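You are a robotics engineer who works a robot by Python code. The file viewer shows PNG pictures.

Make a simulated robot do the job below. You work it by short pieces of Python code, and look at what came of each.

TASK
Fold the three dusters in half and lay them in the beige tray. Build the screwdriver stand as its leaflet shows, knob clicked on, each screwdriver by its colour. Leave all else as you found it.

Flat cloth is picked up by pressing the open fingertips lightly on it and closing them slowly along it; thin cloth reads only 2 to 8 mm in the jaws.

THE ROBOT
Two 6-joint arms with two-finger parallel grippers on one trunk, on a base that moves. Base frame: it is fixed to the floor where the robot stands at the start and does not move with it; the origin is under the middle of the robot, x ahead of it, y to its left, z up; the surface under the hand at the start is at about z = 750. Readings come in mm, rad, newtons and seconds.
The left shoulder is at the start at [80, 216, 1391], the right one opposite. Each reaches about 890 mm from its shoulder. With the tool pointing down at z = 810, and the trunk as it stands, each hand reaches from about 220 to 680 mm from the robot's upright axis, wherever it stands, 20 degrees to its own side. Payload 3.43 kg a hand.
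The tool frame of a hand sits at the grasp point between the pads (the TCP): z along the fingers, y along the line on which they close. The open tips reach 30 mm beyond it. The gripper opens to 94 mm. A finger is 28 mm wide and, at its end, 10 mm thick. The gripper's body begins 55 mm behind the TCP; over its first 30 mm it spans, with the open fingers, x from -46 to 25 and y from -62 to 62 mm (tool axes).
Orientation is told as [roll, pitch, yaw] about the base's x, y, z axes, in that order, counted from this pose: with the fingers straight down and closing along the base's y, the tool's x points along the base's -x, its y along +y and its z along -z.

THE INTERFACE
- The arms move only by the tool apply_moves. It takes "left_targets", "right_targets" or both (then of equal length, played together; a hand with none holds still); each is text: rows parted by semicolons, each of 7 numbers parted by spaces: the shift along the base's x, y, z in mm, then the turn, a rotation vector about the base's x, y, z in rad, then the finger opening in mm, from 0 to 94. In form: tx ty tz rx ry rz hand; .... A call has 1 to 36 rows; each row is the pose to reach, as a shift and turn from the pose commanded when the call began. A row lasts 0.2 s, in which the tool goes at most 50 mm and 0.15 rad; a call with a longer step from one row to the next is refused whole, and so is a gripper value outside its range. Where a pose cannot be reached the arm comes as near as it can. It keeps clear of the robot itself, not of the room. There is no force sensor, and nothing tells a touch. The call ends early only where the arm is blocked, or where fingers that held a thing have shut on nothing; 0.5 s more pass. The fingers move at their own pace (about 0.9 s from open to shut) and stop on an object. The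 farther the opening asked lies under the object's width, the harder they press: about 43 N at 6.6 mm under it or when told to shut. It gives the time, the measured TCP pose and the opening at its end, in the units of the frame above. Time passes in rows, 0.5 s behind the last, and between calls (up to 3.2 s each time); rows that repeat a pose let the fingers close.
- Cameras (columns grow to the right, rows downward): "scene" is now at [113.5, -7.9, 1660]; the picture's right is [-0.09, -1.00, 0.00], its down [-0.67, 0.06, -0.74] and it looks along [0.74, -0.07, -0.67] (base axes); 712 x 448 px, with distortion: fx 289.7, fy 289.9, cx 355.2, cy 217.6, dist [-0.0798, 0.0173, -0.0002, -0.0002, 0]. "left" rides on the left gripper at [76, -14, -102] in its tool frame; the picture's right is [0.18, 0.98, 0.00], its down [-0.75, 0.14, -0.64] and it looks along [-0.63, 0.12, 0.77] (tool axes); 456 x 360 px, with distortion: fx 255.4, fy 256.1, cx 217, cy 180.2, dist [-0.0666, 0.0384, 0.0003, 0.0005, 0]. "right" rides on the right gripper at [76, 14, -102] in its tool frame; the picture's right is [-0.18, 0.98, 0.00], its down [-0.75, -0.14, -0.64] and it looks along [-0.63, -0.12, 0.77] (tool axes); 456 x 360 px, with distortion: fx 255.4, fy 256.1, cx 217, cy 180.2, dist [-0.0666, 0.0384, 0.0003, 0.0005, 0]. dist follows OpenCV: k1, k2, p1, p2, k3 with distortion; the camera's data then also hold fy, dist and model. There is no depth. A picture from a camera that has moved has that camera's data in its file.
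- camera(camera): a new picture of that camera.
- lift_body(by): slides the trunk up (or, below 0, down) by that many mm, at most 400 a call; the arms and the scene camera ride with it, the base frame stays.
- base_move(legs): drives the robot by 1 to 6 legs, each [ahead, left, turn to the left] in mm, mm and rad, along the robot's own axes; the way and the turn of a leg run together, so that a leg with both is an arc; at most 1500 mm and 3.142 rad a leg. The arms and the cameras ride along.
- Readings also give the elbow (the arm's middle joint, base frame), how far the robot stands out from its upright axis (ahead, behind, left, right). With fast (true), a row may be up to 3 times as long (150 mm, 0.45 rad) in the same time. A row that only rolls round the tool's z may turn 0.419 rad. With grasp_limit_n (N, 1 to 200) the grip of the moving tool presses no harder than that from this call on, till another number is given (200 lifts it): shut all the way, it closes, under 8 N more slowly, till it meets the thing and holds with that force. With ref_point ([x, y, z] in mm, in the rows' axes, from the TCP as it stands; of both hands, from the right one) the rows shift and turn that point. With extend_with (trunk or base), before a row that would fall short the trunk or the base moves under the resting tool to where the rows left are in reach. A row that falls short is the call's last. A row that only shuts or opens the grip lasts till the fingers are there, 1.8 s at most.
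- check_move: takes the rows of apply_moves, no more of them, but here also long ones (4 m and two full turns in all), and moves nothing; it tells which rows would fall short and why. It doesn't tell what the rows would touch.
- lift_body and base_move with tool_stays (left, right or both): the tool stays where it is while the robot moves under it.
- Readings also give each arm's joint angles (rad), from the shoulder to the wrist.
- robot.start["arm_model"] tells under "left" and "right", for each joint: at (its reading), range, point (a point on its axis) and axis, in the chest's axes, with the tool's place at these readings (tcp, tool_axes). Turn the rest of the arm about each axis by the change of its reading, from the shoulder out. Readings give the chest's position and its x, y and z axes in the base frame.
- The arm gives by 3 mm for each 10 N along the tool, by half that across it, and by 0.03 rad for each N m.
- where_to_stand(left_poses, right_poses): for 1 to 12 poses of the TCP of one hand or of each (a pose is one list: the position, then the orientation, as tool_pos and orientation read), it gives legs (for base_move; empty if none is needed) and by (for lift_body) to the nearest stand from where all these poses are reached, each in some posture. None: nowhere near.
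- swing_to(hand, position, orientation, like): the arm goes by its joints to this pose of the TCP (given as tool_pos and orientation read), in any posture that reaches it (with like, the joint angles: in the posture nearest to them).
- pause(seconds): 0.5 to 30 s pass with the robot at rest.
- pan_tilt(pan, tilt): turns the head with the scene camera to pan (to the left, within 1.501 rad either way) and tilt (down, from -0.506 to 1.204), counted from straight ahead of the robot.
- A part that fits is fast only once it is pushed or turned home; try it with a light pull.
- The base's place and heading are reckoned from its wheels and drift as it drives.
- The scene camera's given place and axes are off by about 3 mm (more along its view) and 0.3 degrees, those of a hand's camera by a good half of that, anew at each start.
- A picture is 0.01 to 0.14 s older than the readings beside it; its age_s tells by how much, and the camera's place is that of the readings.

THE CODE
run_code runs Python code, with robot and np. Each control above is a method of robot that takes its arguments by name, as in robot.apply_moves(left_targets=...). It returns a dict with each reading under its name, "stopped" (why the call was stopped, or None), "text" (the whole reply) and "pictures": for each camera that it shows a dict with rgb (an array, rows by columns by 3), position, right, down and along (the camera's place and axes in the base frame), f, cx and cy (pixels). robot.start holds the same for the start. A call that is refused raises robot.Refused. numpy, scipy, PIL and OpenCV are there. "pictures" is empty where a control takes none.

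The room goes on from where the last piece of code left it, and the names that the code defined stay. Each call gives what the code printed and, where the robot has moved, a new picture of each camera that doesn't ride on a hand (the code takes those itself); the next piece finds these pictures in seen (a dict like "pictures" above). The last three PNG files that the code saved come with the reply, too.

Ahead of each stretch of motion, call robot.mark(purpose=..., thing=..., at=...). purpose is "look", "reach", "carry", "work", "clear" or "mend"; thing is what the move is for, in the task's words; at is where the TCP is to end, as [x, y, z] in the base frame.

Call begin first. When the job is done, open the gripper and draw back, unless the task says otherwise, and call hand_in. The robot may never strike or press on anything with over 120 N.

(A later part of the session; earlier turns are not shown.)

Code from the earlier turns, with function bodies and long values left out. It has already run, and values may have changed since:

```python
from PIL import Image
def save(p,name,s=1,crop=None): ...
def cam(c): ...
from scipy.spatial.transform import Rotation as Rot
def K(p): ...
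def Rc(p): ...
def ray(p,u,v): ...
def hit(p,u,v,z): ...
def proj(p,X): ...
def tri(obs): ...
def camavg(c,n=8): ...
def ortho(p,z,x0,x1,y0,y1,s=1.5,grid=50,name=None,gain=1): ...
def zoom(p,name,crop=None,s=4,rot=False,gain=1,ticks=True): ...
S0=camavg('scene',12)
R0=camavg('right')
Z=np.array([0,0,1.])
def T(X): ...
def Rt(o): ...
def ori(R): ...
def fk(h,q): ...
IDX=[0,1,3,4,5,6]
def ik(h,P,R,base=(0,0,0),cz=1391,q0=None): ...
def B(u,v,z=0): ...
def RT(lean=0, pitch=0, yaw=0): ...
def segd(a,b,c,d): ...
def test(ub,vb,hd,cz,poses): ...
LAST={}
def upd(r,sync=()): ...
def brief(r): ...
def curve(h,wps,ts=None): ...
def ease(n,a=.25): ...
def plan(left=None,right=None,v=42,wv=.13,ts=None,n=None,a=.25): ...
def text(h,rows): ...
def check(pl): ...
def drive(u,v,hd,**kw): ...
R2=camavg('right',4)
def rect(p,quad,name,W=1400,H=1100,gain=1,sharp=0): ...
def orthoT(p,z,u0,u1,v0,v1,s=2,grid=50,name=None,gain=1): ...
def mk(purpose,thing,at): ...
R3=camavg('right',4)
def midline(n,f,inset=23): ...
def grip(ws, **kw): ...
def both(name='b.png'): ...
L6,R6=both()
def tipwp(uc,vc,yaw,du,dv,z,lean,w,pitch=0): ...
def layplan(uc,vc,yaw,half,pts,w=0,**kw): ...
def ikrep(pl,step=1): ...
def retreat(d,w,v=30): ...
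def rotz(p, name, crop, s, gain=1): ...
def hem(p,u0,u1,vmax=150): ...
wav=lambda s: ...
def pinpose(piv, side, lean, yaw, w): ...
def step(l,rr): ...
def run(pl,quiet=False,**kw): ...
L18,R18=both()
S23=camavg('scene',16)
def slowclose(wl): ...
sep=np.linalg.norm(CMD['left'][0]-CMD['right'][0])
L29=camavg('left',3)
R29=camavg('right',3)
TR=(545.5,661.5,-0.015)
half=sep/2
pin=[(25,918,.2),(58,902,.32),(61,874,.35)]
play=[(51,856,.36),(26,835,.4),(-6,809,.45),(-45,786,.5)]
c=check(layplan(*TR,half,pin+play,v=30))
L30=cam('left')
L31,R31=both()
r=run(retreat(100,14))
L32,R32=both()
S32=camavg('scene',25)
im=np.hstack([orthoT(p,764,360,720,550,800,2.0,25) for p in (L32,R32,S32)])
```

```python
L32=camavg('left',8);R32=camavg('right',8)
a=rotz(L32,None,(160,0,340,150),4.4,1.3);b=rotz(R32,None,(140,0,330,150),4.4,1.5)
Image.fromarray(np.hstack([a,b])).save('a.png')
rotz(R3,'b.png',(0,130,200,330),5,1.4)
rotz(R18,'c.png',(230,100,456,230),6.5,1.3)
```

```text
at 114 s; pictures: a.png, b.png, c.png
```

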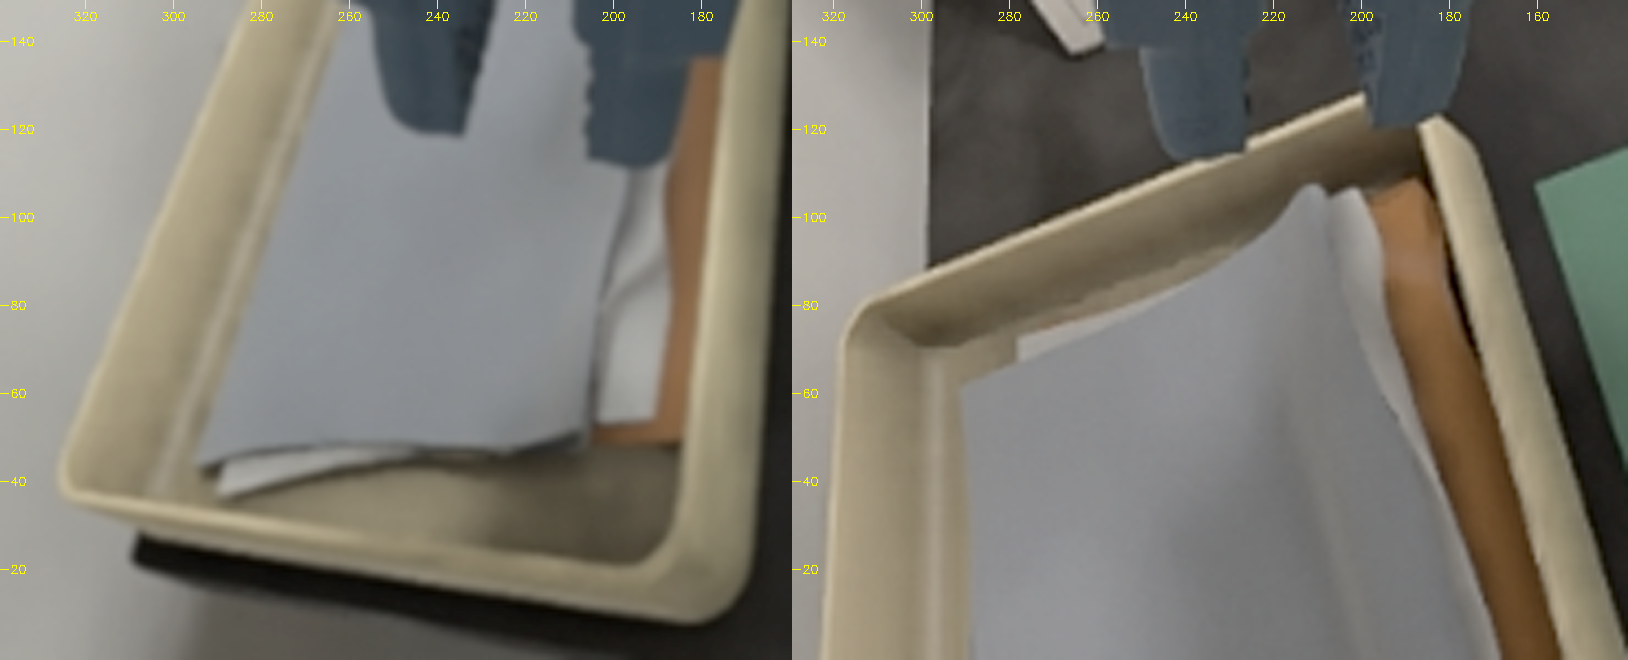

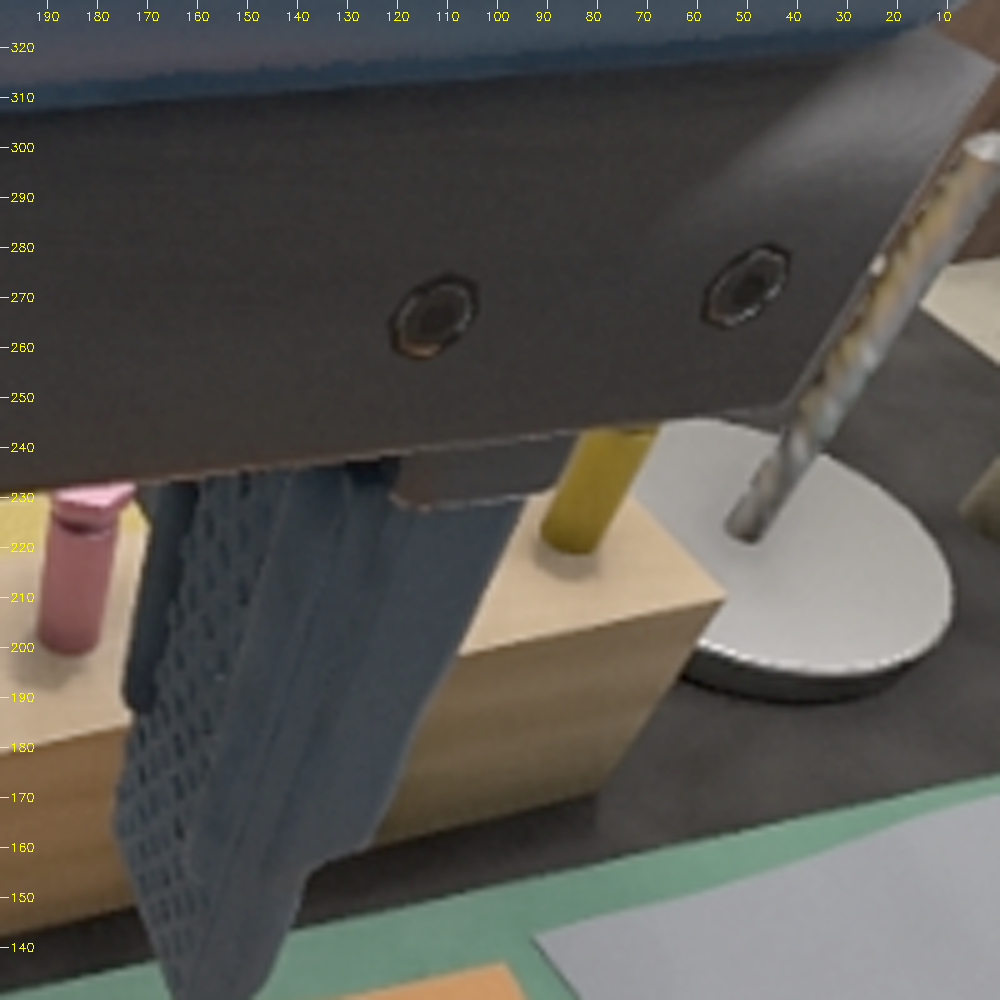

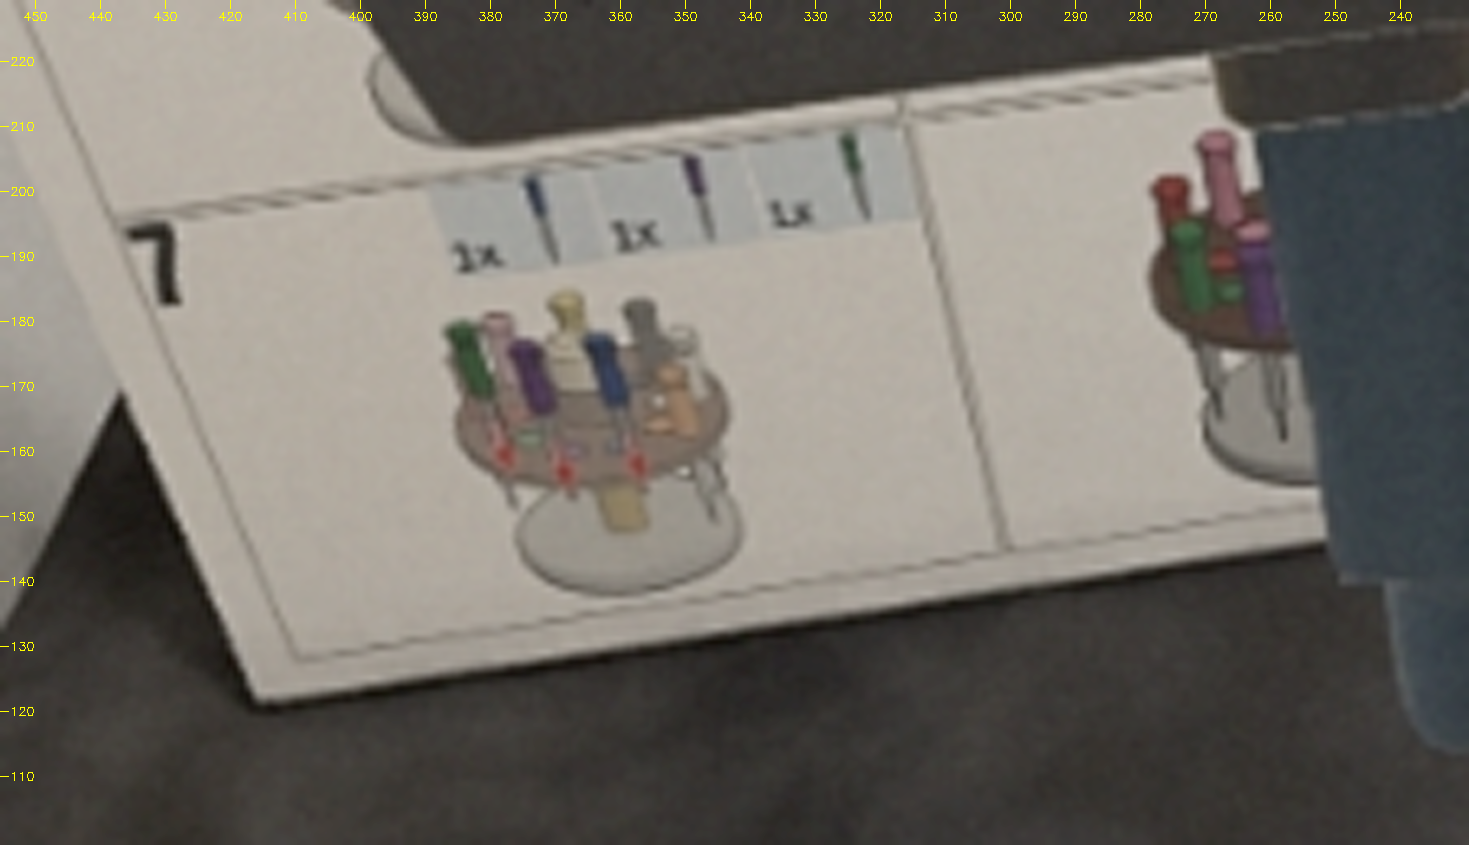

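```python
zoom(S23,'a.png',(360,190,445,245),16,gain=1.4)
zoom(S0,'b.png',(365,235,450,310),13,gain=1.4)
a=rotz(R18,None,(0,205,60,290),8,1.5);b=rotz(R6,None,(0,130,130,250),6,1.5)
H=max(a.shape[0],b.shape[0]);pad=lambda x,H:np.pad(x,((0,H-x.shape[0]),(0,0),(0,0)))
Image.fromarray(np.hstack([pad(a,H),pad(b,H)])).save('c.png')
```

```text
at 114 s; pictures: a.png, b.png, c.png
```

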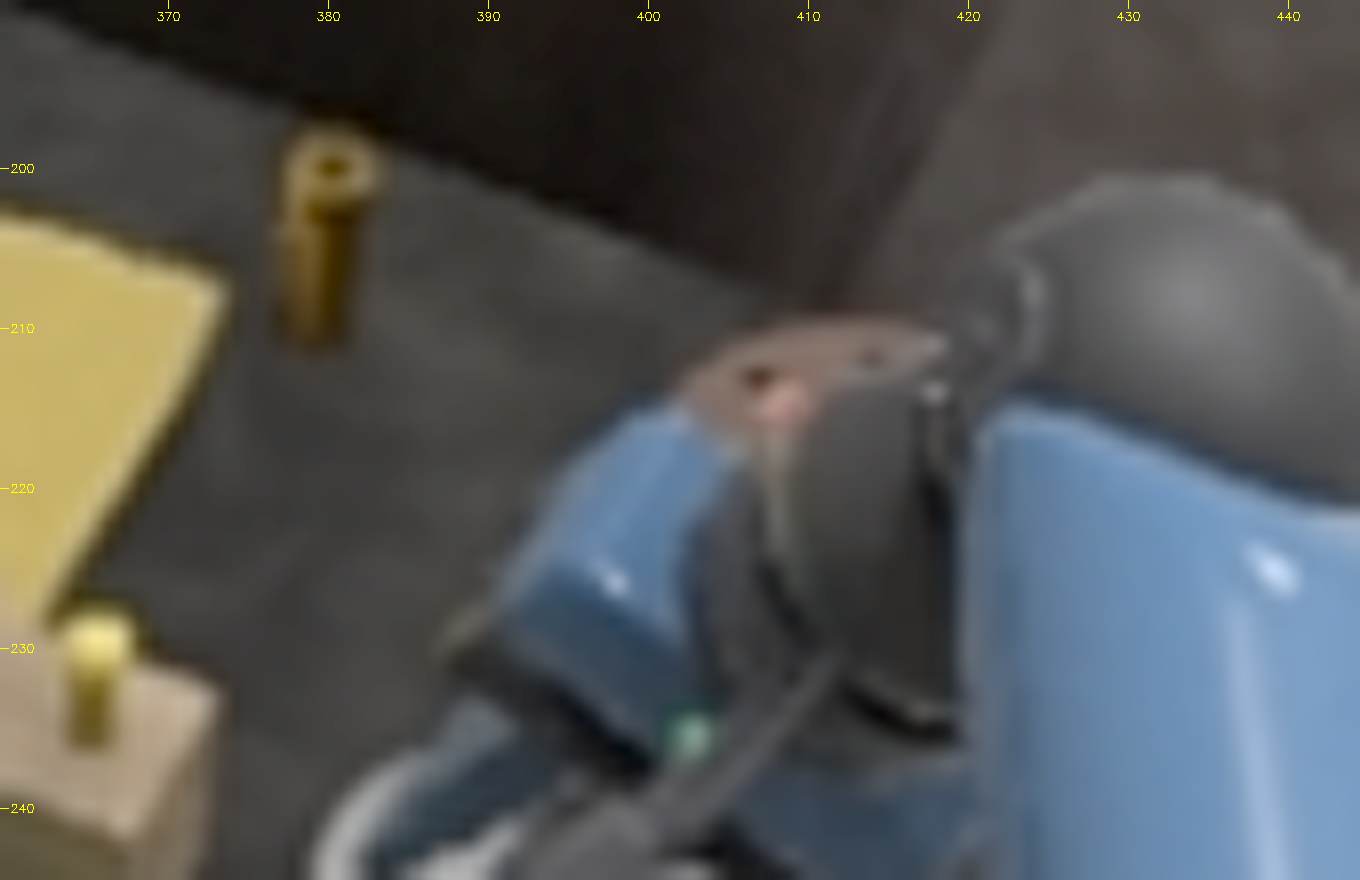

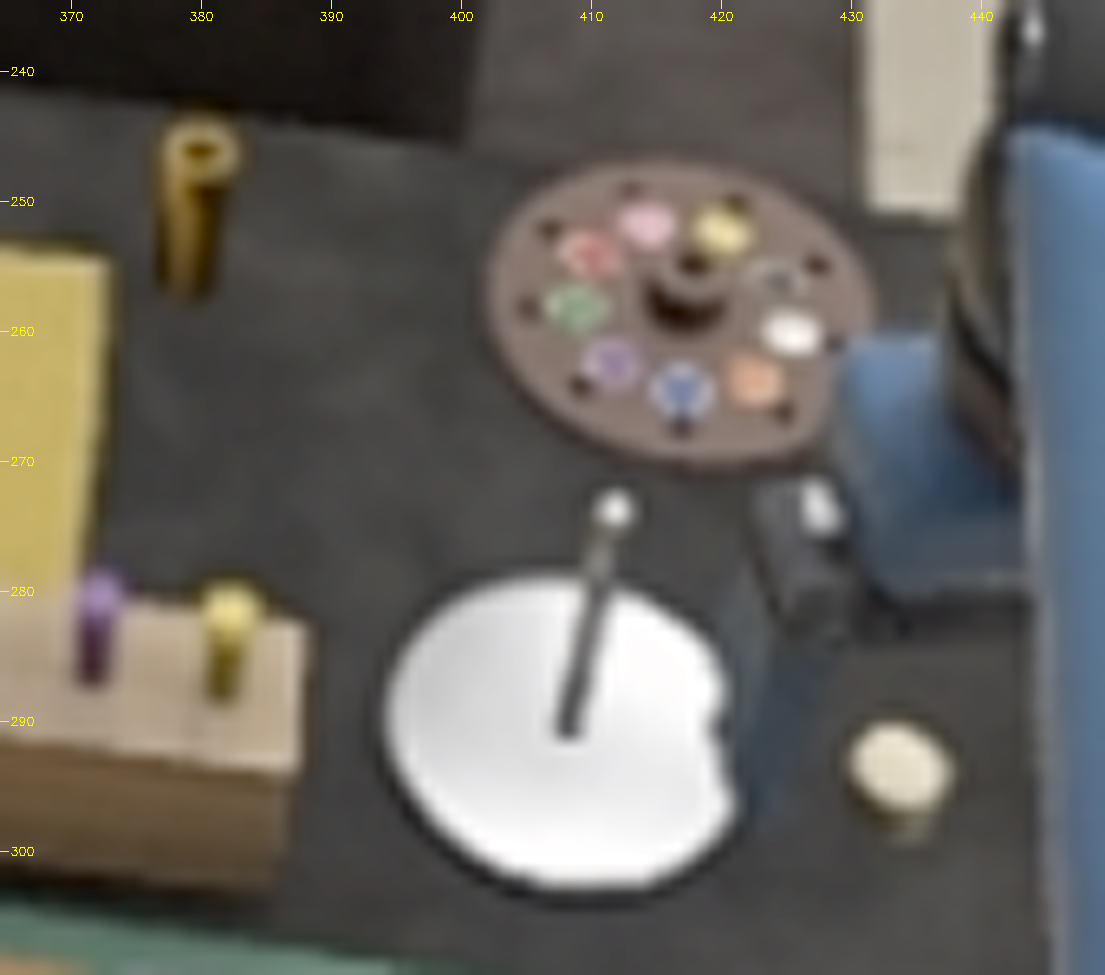

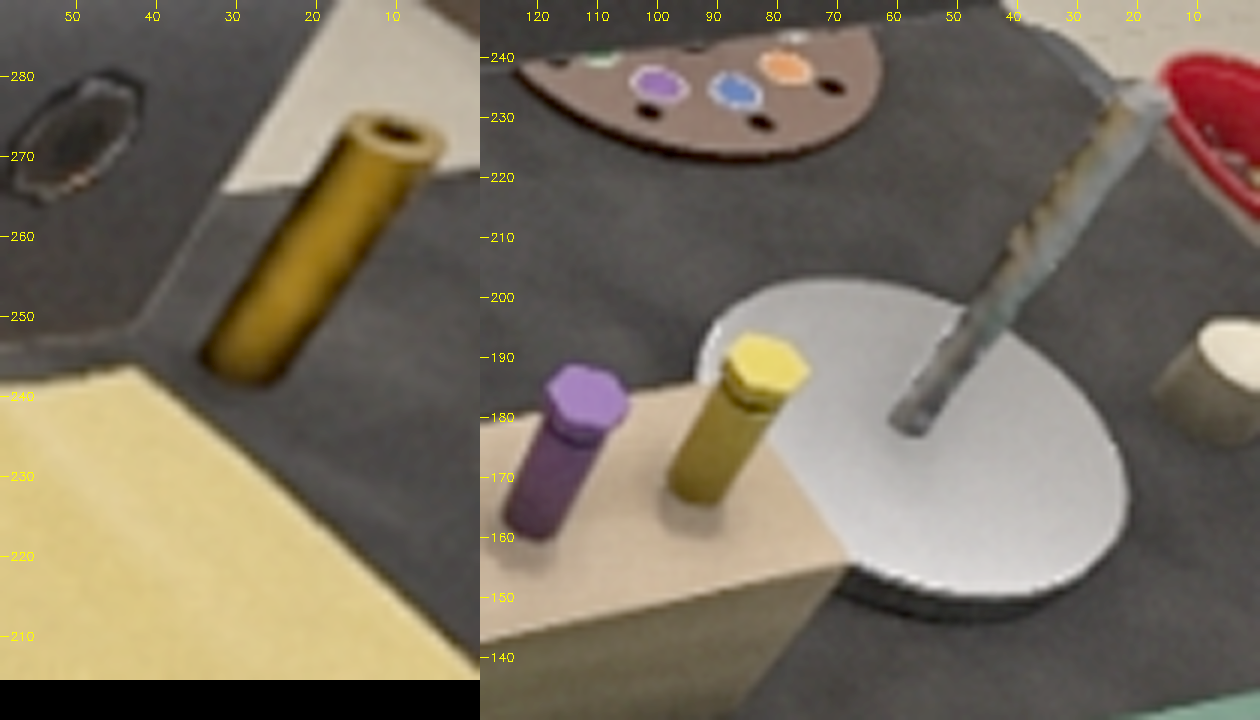

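```python
def vheight(p,bot,top,z0):
    X=hit(p,*bot,z0);o=np.array(p['position']);d=ray(p,*top);t=((X-o)[:2]@d[:2])/(d[:2]@d[:2]);return T(X),(o+t*d)[2]
print('sleeve',vheight(S0,(378.7,255.3),(379.9,246.1),751),vheight(R18,(29.3,244.6),(10.2,272.6),751))
print('post',vheight(S0,(408.2,290.5),(411.8,273.6),761),vheight(R0,(275,146.5),(292.5,205.5),761),vheight(R6,(57,179.5),(19.5,232.5),761))
print('hub',vheight(S0,(417,257.7),(417.8,254.7),757))
print('knob',vheight(R0,(200.7,134),(199.7,142.8),751))
print('yellow cap',T(tri([(R6,81.8,189),(R2,455-962/2.5,359-641/2.5)])[0]),'base',T(tri([(R6,93.2,168.6),(R2,455-922/2.5,359-682/2.5)])[0]))
def test1(ub,vb,hd,cz,poses,h='right'):
    b=B(ub,vb);base=(b[0],b[1],hd)
    for nm,(u,v,z,pitch,yaw) in poses.items():
        q,e,pts=ik(h,B(u,v,z),RP(pitch,yaw),base,cz);print('  ',nm,np.round(q[IDX],2).tolist(),round(e),'elbow',T(pts[3]))
def RP(pitch,yaw): return Rot.from_euler('z',yaw).as_matrix()@RT(0,pitch,0)
po=dict(sleeve=(878,50,815,.3,0),disc=(890,-85,793,.3,0),post_hi=(725,-80,975,.3,0),post_lo=(725,-80,830,.3,0),knob=(716,-168,785,.3,0),green=(693,300,850,.3,0),green_hi=(693,300,990,.3,0),near_hi=(677,-80,990,.3,0))
for st in((50,70,.45,1320),(50,90,.3,1310)):
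    print(st);test1(*st,po)
print(robot.where_to_stand(right_poses=[list(B(*p[:3]))+list(ori(RP(*p[3:]))) for p in po.values()])['text'],LAST['robot x, y, heading'])
```

```text
sleeve (array([886.5,  61.9, 751. ]), np.float64(807.1132724398185)) (array([887.3,  24.9, 751. ]), np.float64(810.2348340778705))
post (array([730.3, -63.8, 761. ]), np.float64(862.1482627063974)) (array([730.1, -72.6, 761. ]), np.float64(862.1216115609113)) (array([731.4, -91.5, 761. ]), np.float64(858.8740426527835))
hub (array([895.2, -92.5, 757. ]), np.float64(775.7418250252938))
knob (array([ 726. , -165.3,  751. ]), np.float64(771.5688244025124))
yellow cap [693.   13.1 848.7] base [694.5  11.  811.7]
(50, 70, 0.45, 1320)
   sleeve [0.56, 0.68, 0.84, -0.05, -1.23, 0.17] 0 elbow [ 505.8    0.5 1062.2]
   disc [0.8, 0.74, 0.66, 0.03, -1.1, -0.09] 0 elbow [ 523.5  -61.1 1078.4]
   post_hi [0.82, 0.33, 1.96, 0.03, -1.99, -0.08] 0 elbow [402.8 -54.5 989. ]
   post_lo [0.82, 0.18, 1.69, 0.03, -1.56, -0.09] 0 elbow [351.2 -49.5 969.9]
   knob [1.03, 0.19, 1.53, 0.09, -1.43, -0.31] 0 elbow [350.9 -71.2 971.1]
   green [-0.01, 0.45, 1.34, -0.2, -1.57, 0.71] 0 elbow [ 395.4   88.3 1010.9]
   green_hi [-0.01, 0.57, 1.6, -0.21, -1.94, 0.63] 0 elbow [ 421.8  111.9 1036. ]
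   near_hi [0.83, 0.2, 2.17, 0.04, -2.01, -0.09] 15 elbow [360.  -51.7 972.5]
(50, 90, 0.3, 1310)
   sleeve [0.4, 0.77, 0.7, -0.05, -1.18, 0.18] 0 elbow [ 509.1   -2.1 1076.9]
   disc [0.63, 0.85, 0.48, 0.02, -1.03, -0.07] 0 elbow [ 530.4  -66.8 1100.4]
   post_hi [0.64, 0.38, 1.91, 0.02, -2.0, -0.06] 0 elbow [402.9 -61.  988.1]
   post_lo [0.64, 0.23, 1.65, 0.02, -1.58, -0.07] 0 elbow [351.3 -57.3 965.7]
   knob [0.84, 0.23, 1.5, 0.08, -1.44, -0.27] 0 elbow [348.2 -81.2 966.1]
   green [-0.15, 0.52, 1.27, -0.2, -1.56, 0.7] 0 elbow [ 392.9   90.7 1014. ]
   green_hi [-0.15, 0.64, 1.52, -0.21, -1.92, 0.62] 0 elbow [ 417.9  112.5 1040.9]
   near_hi [0.65, 0.26, 2.12, 0.03, -2.01, -0.06] 17 elbow [360.3 -59.1 969. ]
legs: None
by: None [98.8, 343.0, 0.455]
at 114 s; pictures: scene
```

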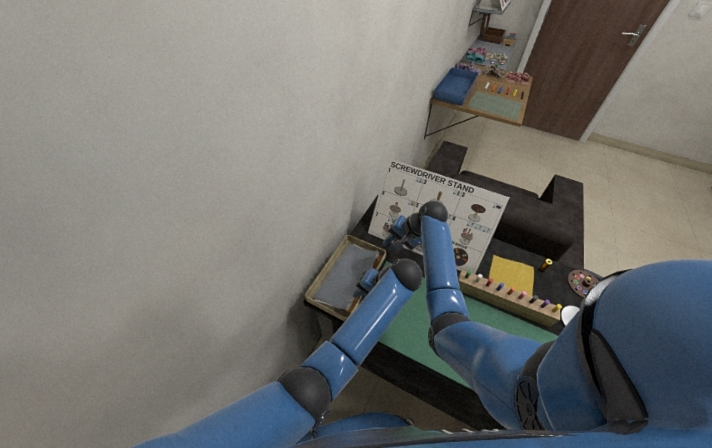

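```python
mk("reach","sleeve of the screwdriver stand",B(685,270,900))
r=drive(36,68,0.44);print(r.get('cut short'))
R33=camavg('right',8);S33=camavg('scene',16)
zoom(R33,'b.png',None,3,rot=True,gain=1.2)
zoom(S33,'a.png',(290,130,560,330),5.5,gain=1.2)
```

```text
t=117.5 stopped=None
 left [531.3 121.3 900.2] T[480.1 257.9 900.2] o=[0.501, 0.005, -0.3] w=14.1 err=[0. 0. 0.]
 right [728.7  61.  900.4] T[686.4 252.2 900.4] o=[0.501, 0.01, -0.295] w=14.1 err=[0. 0. 0.]
 base [55.0, 54.9, 0.442] chest z 1391.0 [38.5 67.5  0. ]
None
at 117 s; pictures: scene, b.png, a.png
```

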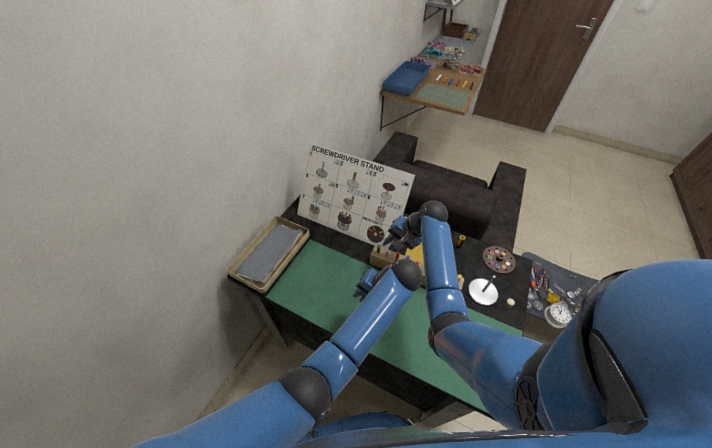

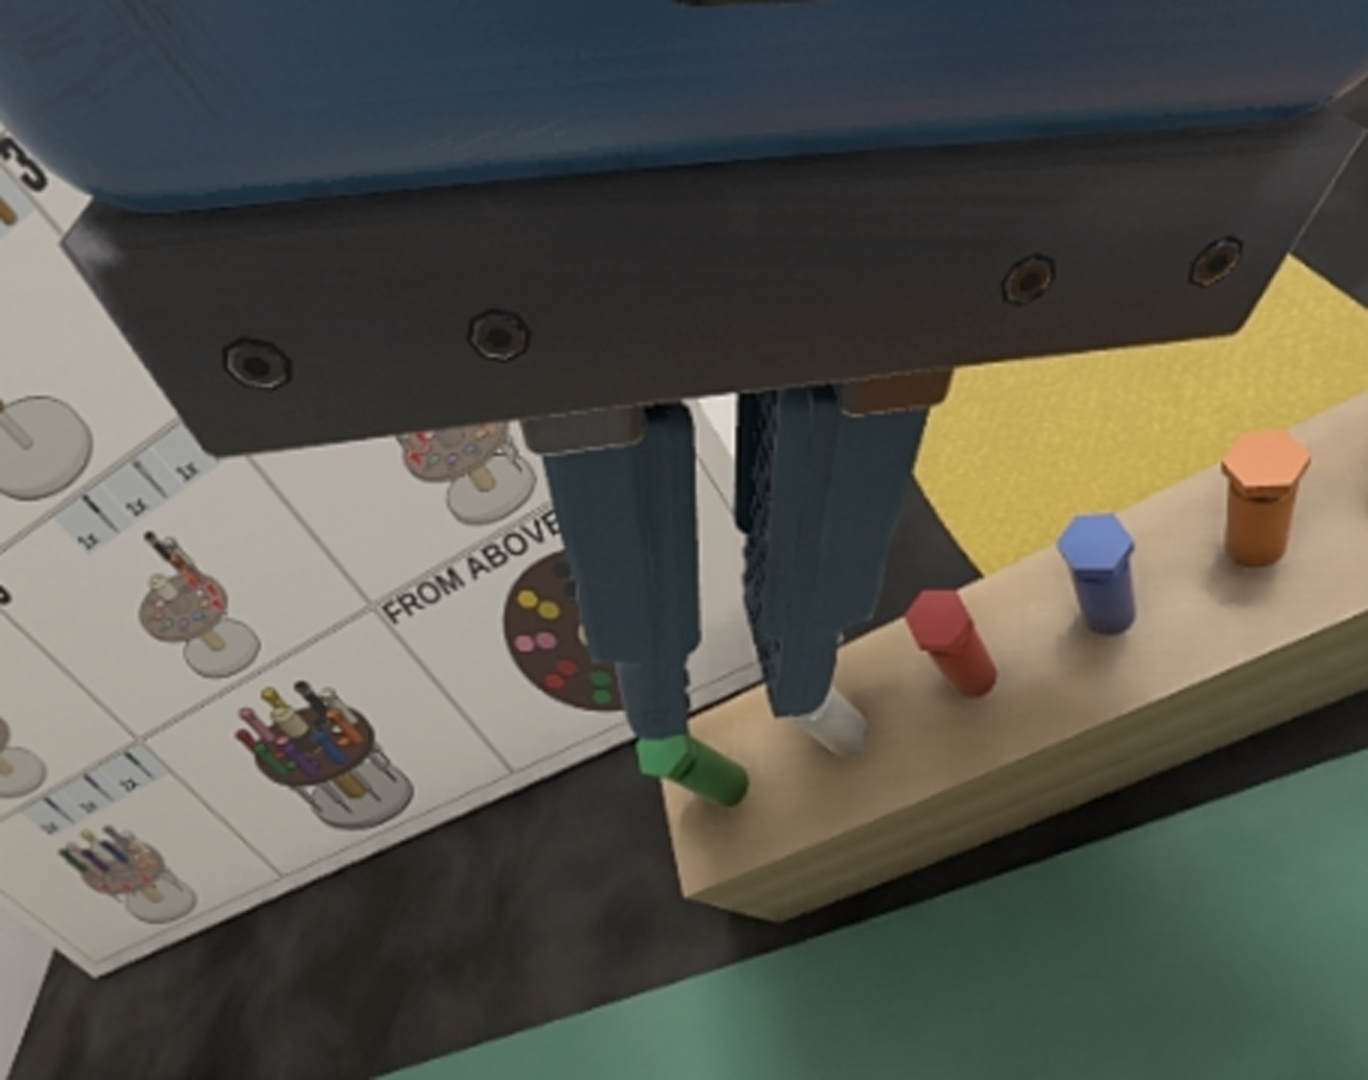

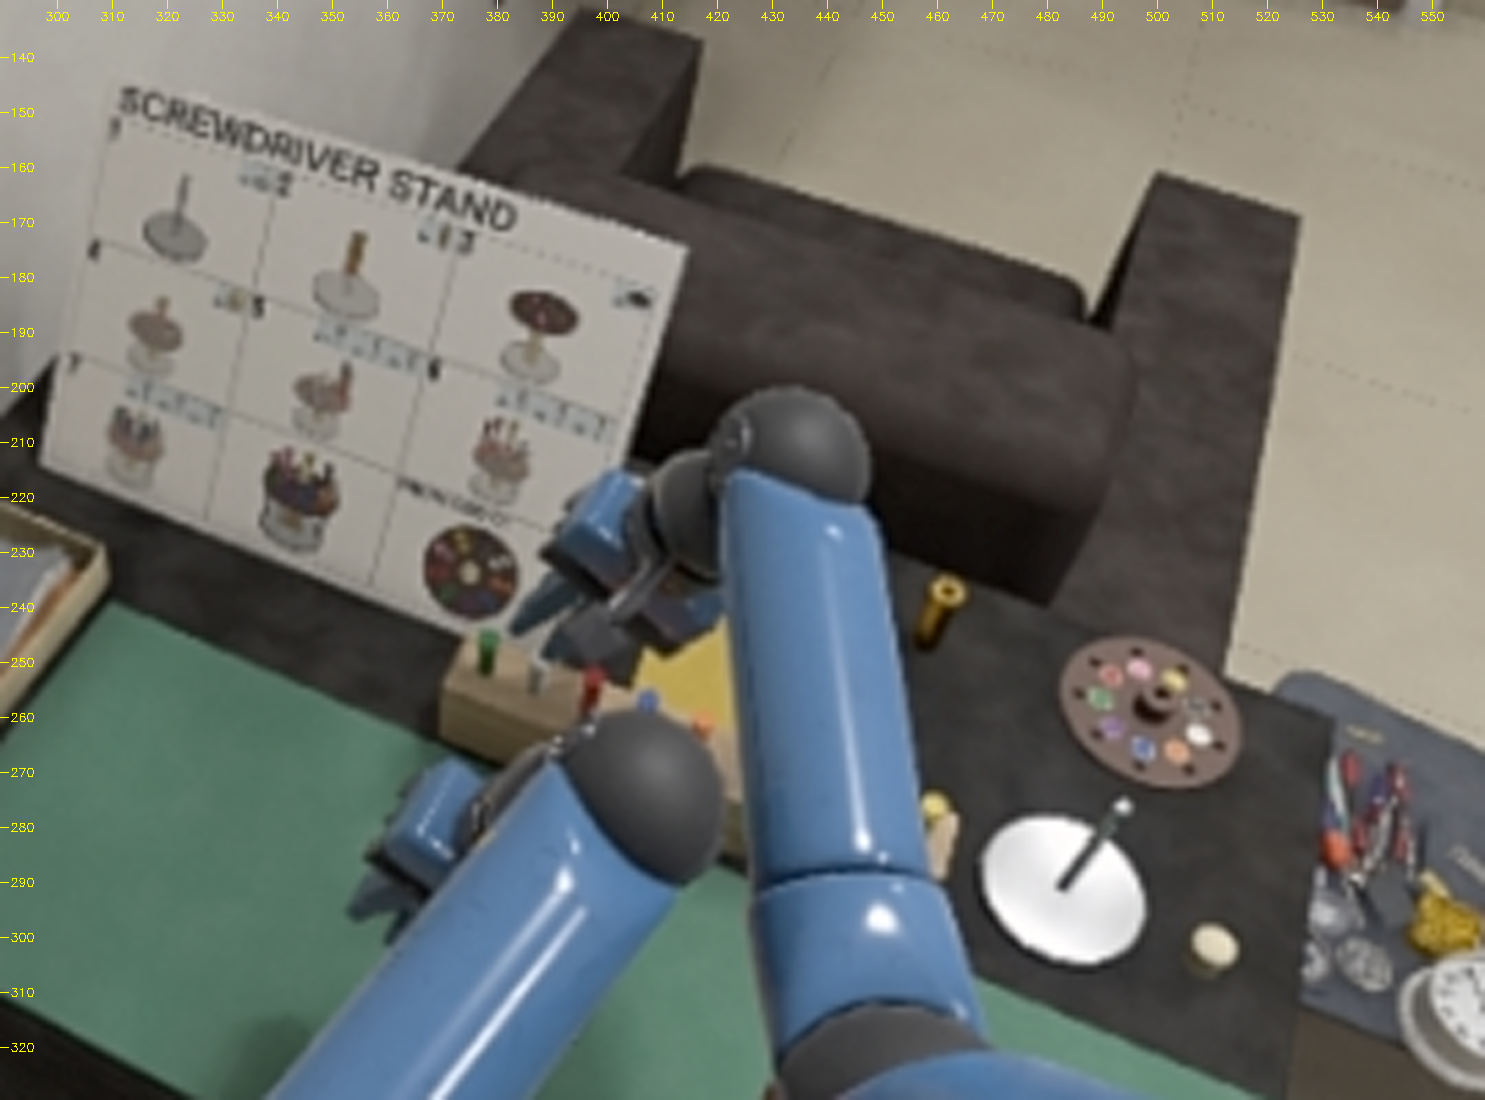

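```python
rotz(R33,'a.png',(300,50,456,230),7,1.3)
rotz(R33,'b.png',(10,110,190,230),8,1.3)
for n,(a,b,z) in dict(sleeve=(461.8,237,809),post=(493.8,276,861),postb=(482.7,290.7,761),hub=(500.8,255.7,776),knob=(510.5,301.6,772),yellow=(459.3,276,849),green=(378.5,245.5,849)).items(): print(n,T(hit(S33,a,b,z)))
print('green by hand cam',T(hit(R33,455-665/3,359-755/3,849)),'orange',T(hit(R33,455-1265/3,359-457/3,849)))
```

```text
sleeve [882.   52.1 809. ]
post [726.4 -71.  861. ]
postb [726.5 -69.5 761. ]
hub [ 888.8 -101.9  776. ]
knob [ 718.8 -159.9  772. ]
yellow [687.5  27.4 849. ]
green [684.5 304.8 849. ]
green by hand cam [686. 294. 849.] orange [689.9 154.9 849. ]
at 117 s; pictures: a.png, b.png
```

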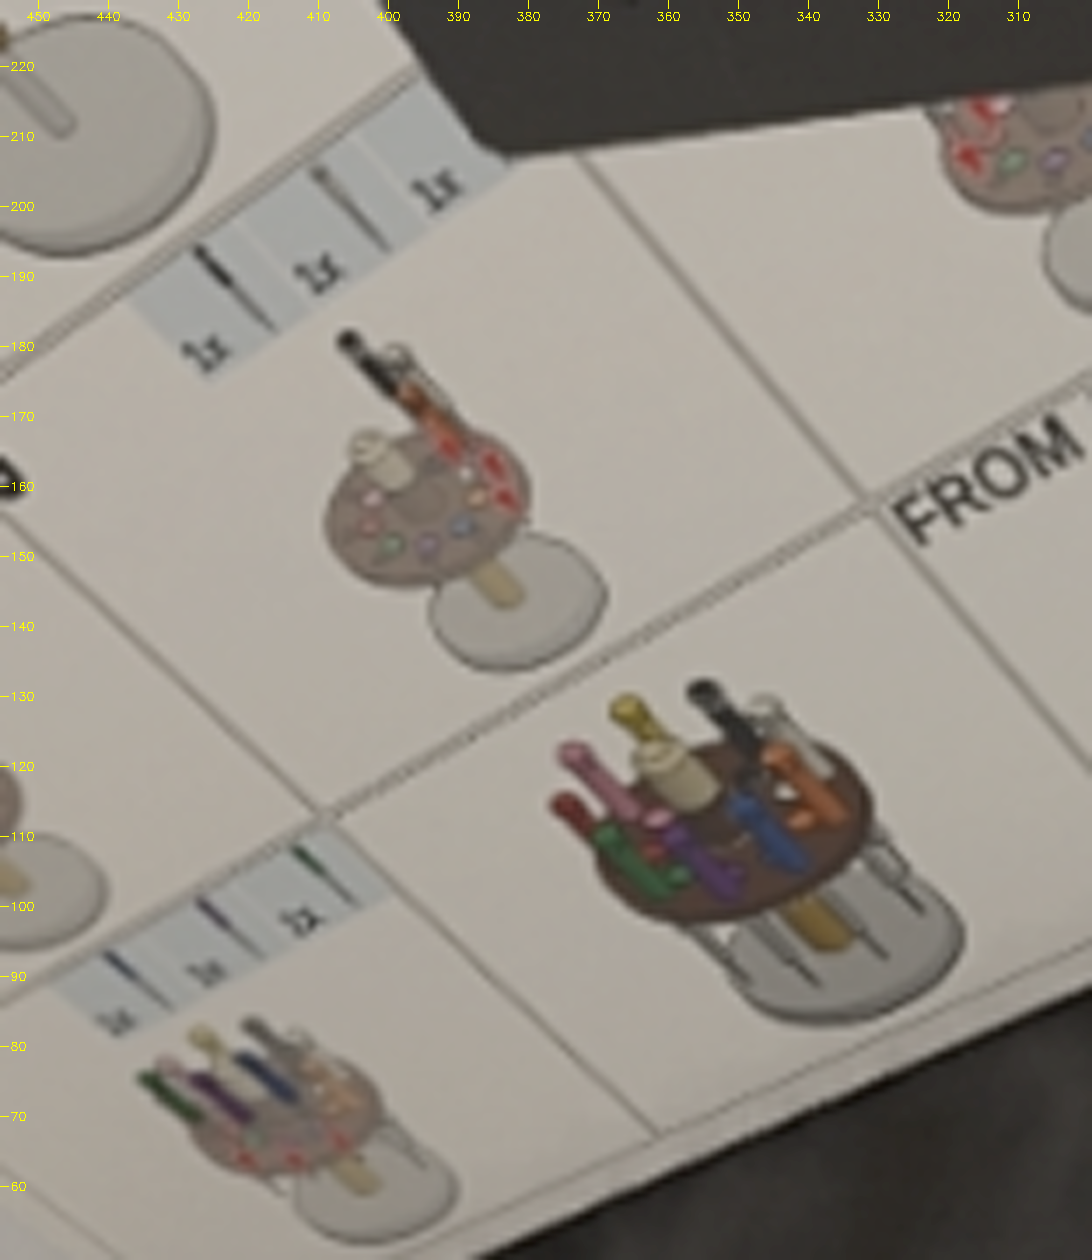

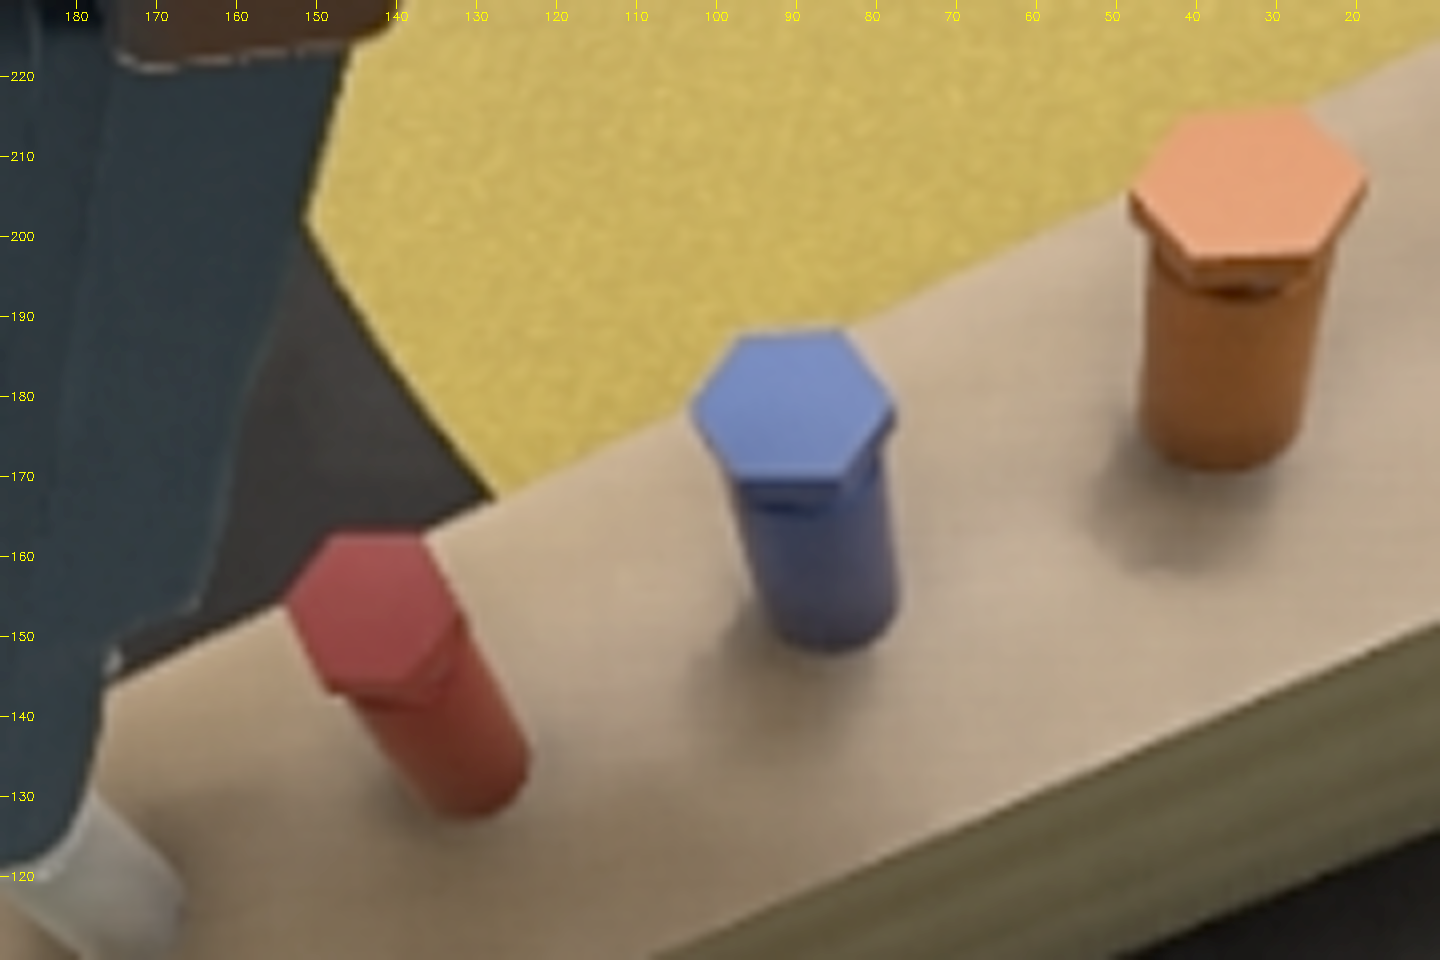

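```python
RA=RP(.35,.4)
def tcp_for(tip,R): return np.array(tip)-30*R[:,2]
Gs=tcp_for(B(884,41,786),RA);Hs=Gs-60*RA[:,2]
pl=plan(left=[(B(470,330,925),RT(.3,0,0),40),(B(440,450,950),RT(0,0,.3),60)],right=[(B(735,165,935),RT(.25,.15,.15),30),(Hs+Z*65,RA,46)],ts=[0,.42,1])
c=check(pl);ikrep(pl,3)
test1(38.5,67.5,.442,1326,dict(sleeve=(*T(Gs),.35,.4),disc=(*T(tcp_for(B(891,-112,763),RA)),.35,.4),posthi=(*T(tcp_for(B(728,-81,915),RA)),.35,.4),knob=(*T(tcp_for(B(721,-170,757),RA)),.35,.4)))
assert 'every row' in c['text']
mk("reach","sleeve of the screwdriver stand",Hs)
r=run(pl)
R34=camavg('right',8)
r=robot.lift_body(by=-65);upd(r,('left','right'));print(brief(r))
R35=camavg('right',8)
zoom(R34,'a.png',None,3,rot=True,gain=1.3);zoom(R35,'b.png',None,3,rot=True,gain=1.3)
```

```text
11 rows: every row is in reach
0  l [-0.93, 0.52, 1.13, -0.49, -1.73, 0.13] e0 r [0.29, 0.38, 1.36, 0.43, -1.52, 0.46] e0 d96
3  l [-0.79, 0.47, 1.3, -0.36, -1.79, -0.01] e0 r [0.34, 0.4, 1.46, 0.23, -1.64, 0.31] e0 d186
6  l [-0.58, 0.44, 1.44, -0.18, -1.85, -0.09] e0 r [0.47, 0.45, 1.4, 0.11, -1.58, 0.0] e0 d333
9  l [-0.39, 0.46, 1.44, -0.01, -1.91, -0.04] e0 r [0.61, 0.58, 1.17, 0.1, -1.42, -0.29] e0 d451
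10  l [-0.37, 0.47, 1.44, 0.0, -1.91, -0.04] e0 r [0.62, 0.59, 1.14, 0.11, -1.41, -0.31] e0 d460
   sleeve [0.62, 0.69, 0.79, 0.11, -1.15, -0.33] 0 elbow [ 498.   -19.7 1070.7]
   disc [0.88, 0.82, 0.47, 0.22, -1.01, -0.66] 0 elbow [ 526.   -93.3 1106.7]
   posthi [0.87, 0.28, 1.88, 0.19, -1.86, -0.48] 0 elbow [373.9 -66.1 988.4]
   knob [1.08, 0.23, 1.45, 0.24, -1.42, -0.77] 0 elbow [348.7 -86.1 981.2]
t=120.2 stopped=None
 left [543.7 317.7 950.3] T[439.9 450.6 950.3] o=[-0.003, 0.002, 0.031] w=60.7 err=[0.1 0.6 0.3]
 right [ 832.7 -198.5  935.4] T[855.5  29.6 935.4] o=[0.002, -0.353, 0.131] w=44.0 err=[ 0.1  0.6 -0.1]
 base [55.0, 54.9, 0.442] chest z 1391.0
t=121.6 stopped=None
 left [544.3 317.6 885.2] T[440.5 450.6 885.2] o=[-0.003, 0.002, 0.031] w=60.7 err=[0. 0. 0.]
 right [ 833.  -198.3  870.9] T[855.8  29.8 870.9] o=[0.002, -0.353, 0.131] w=44.0 err=[0. 0. 0.]
 base [55.0, 54.9, 0.442] chest z 1326.2
at 122 s; pictures: scene, a.png, b.png
```

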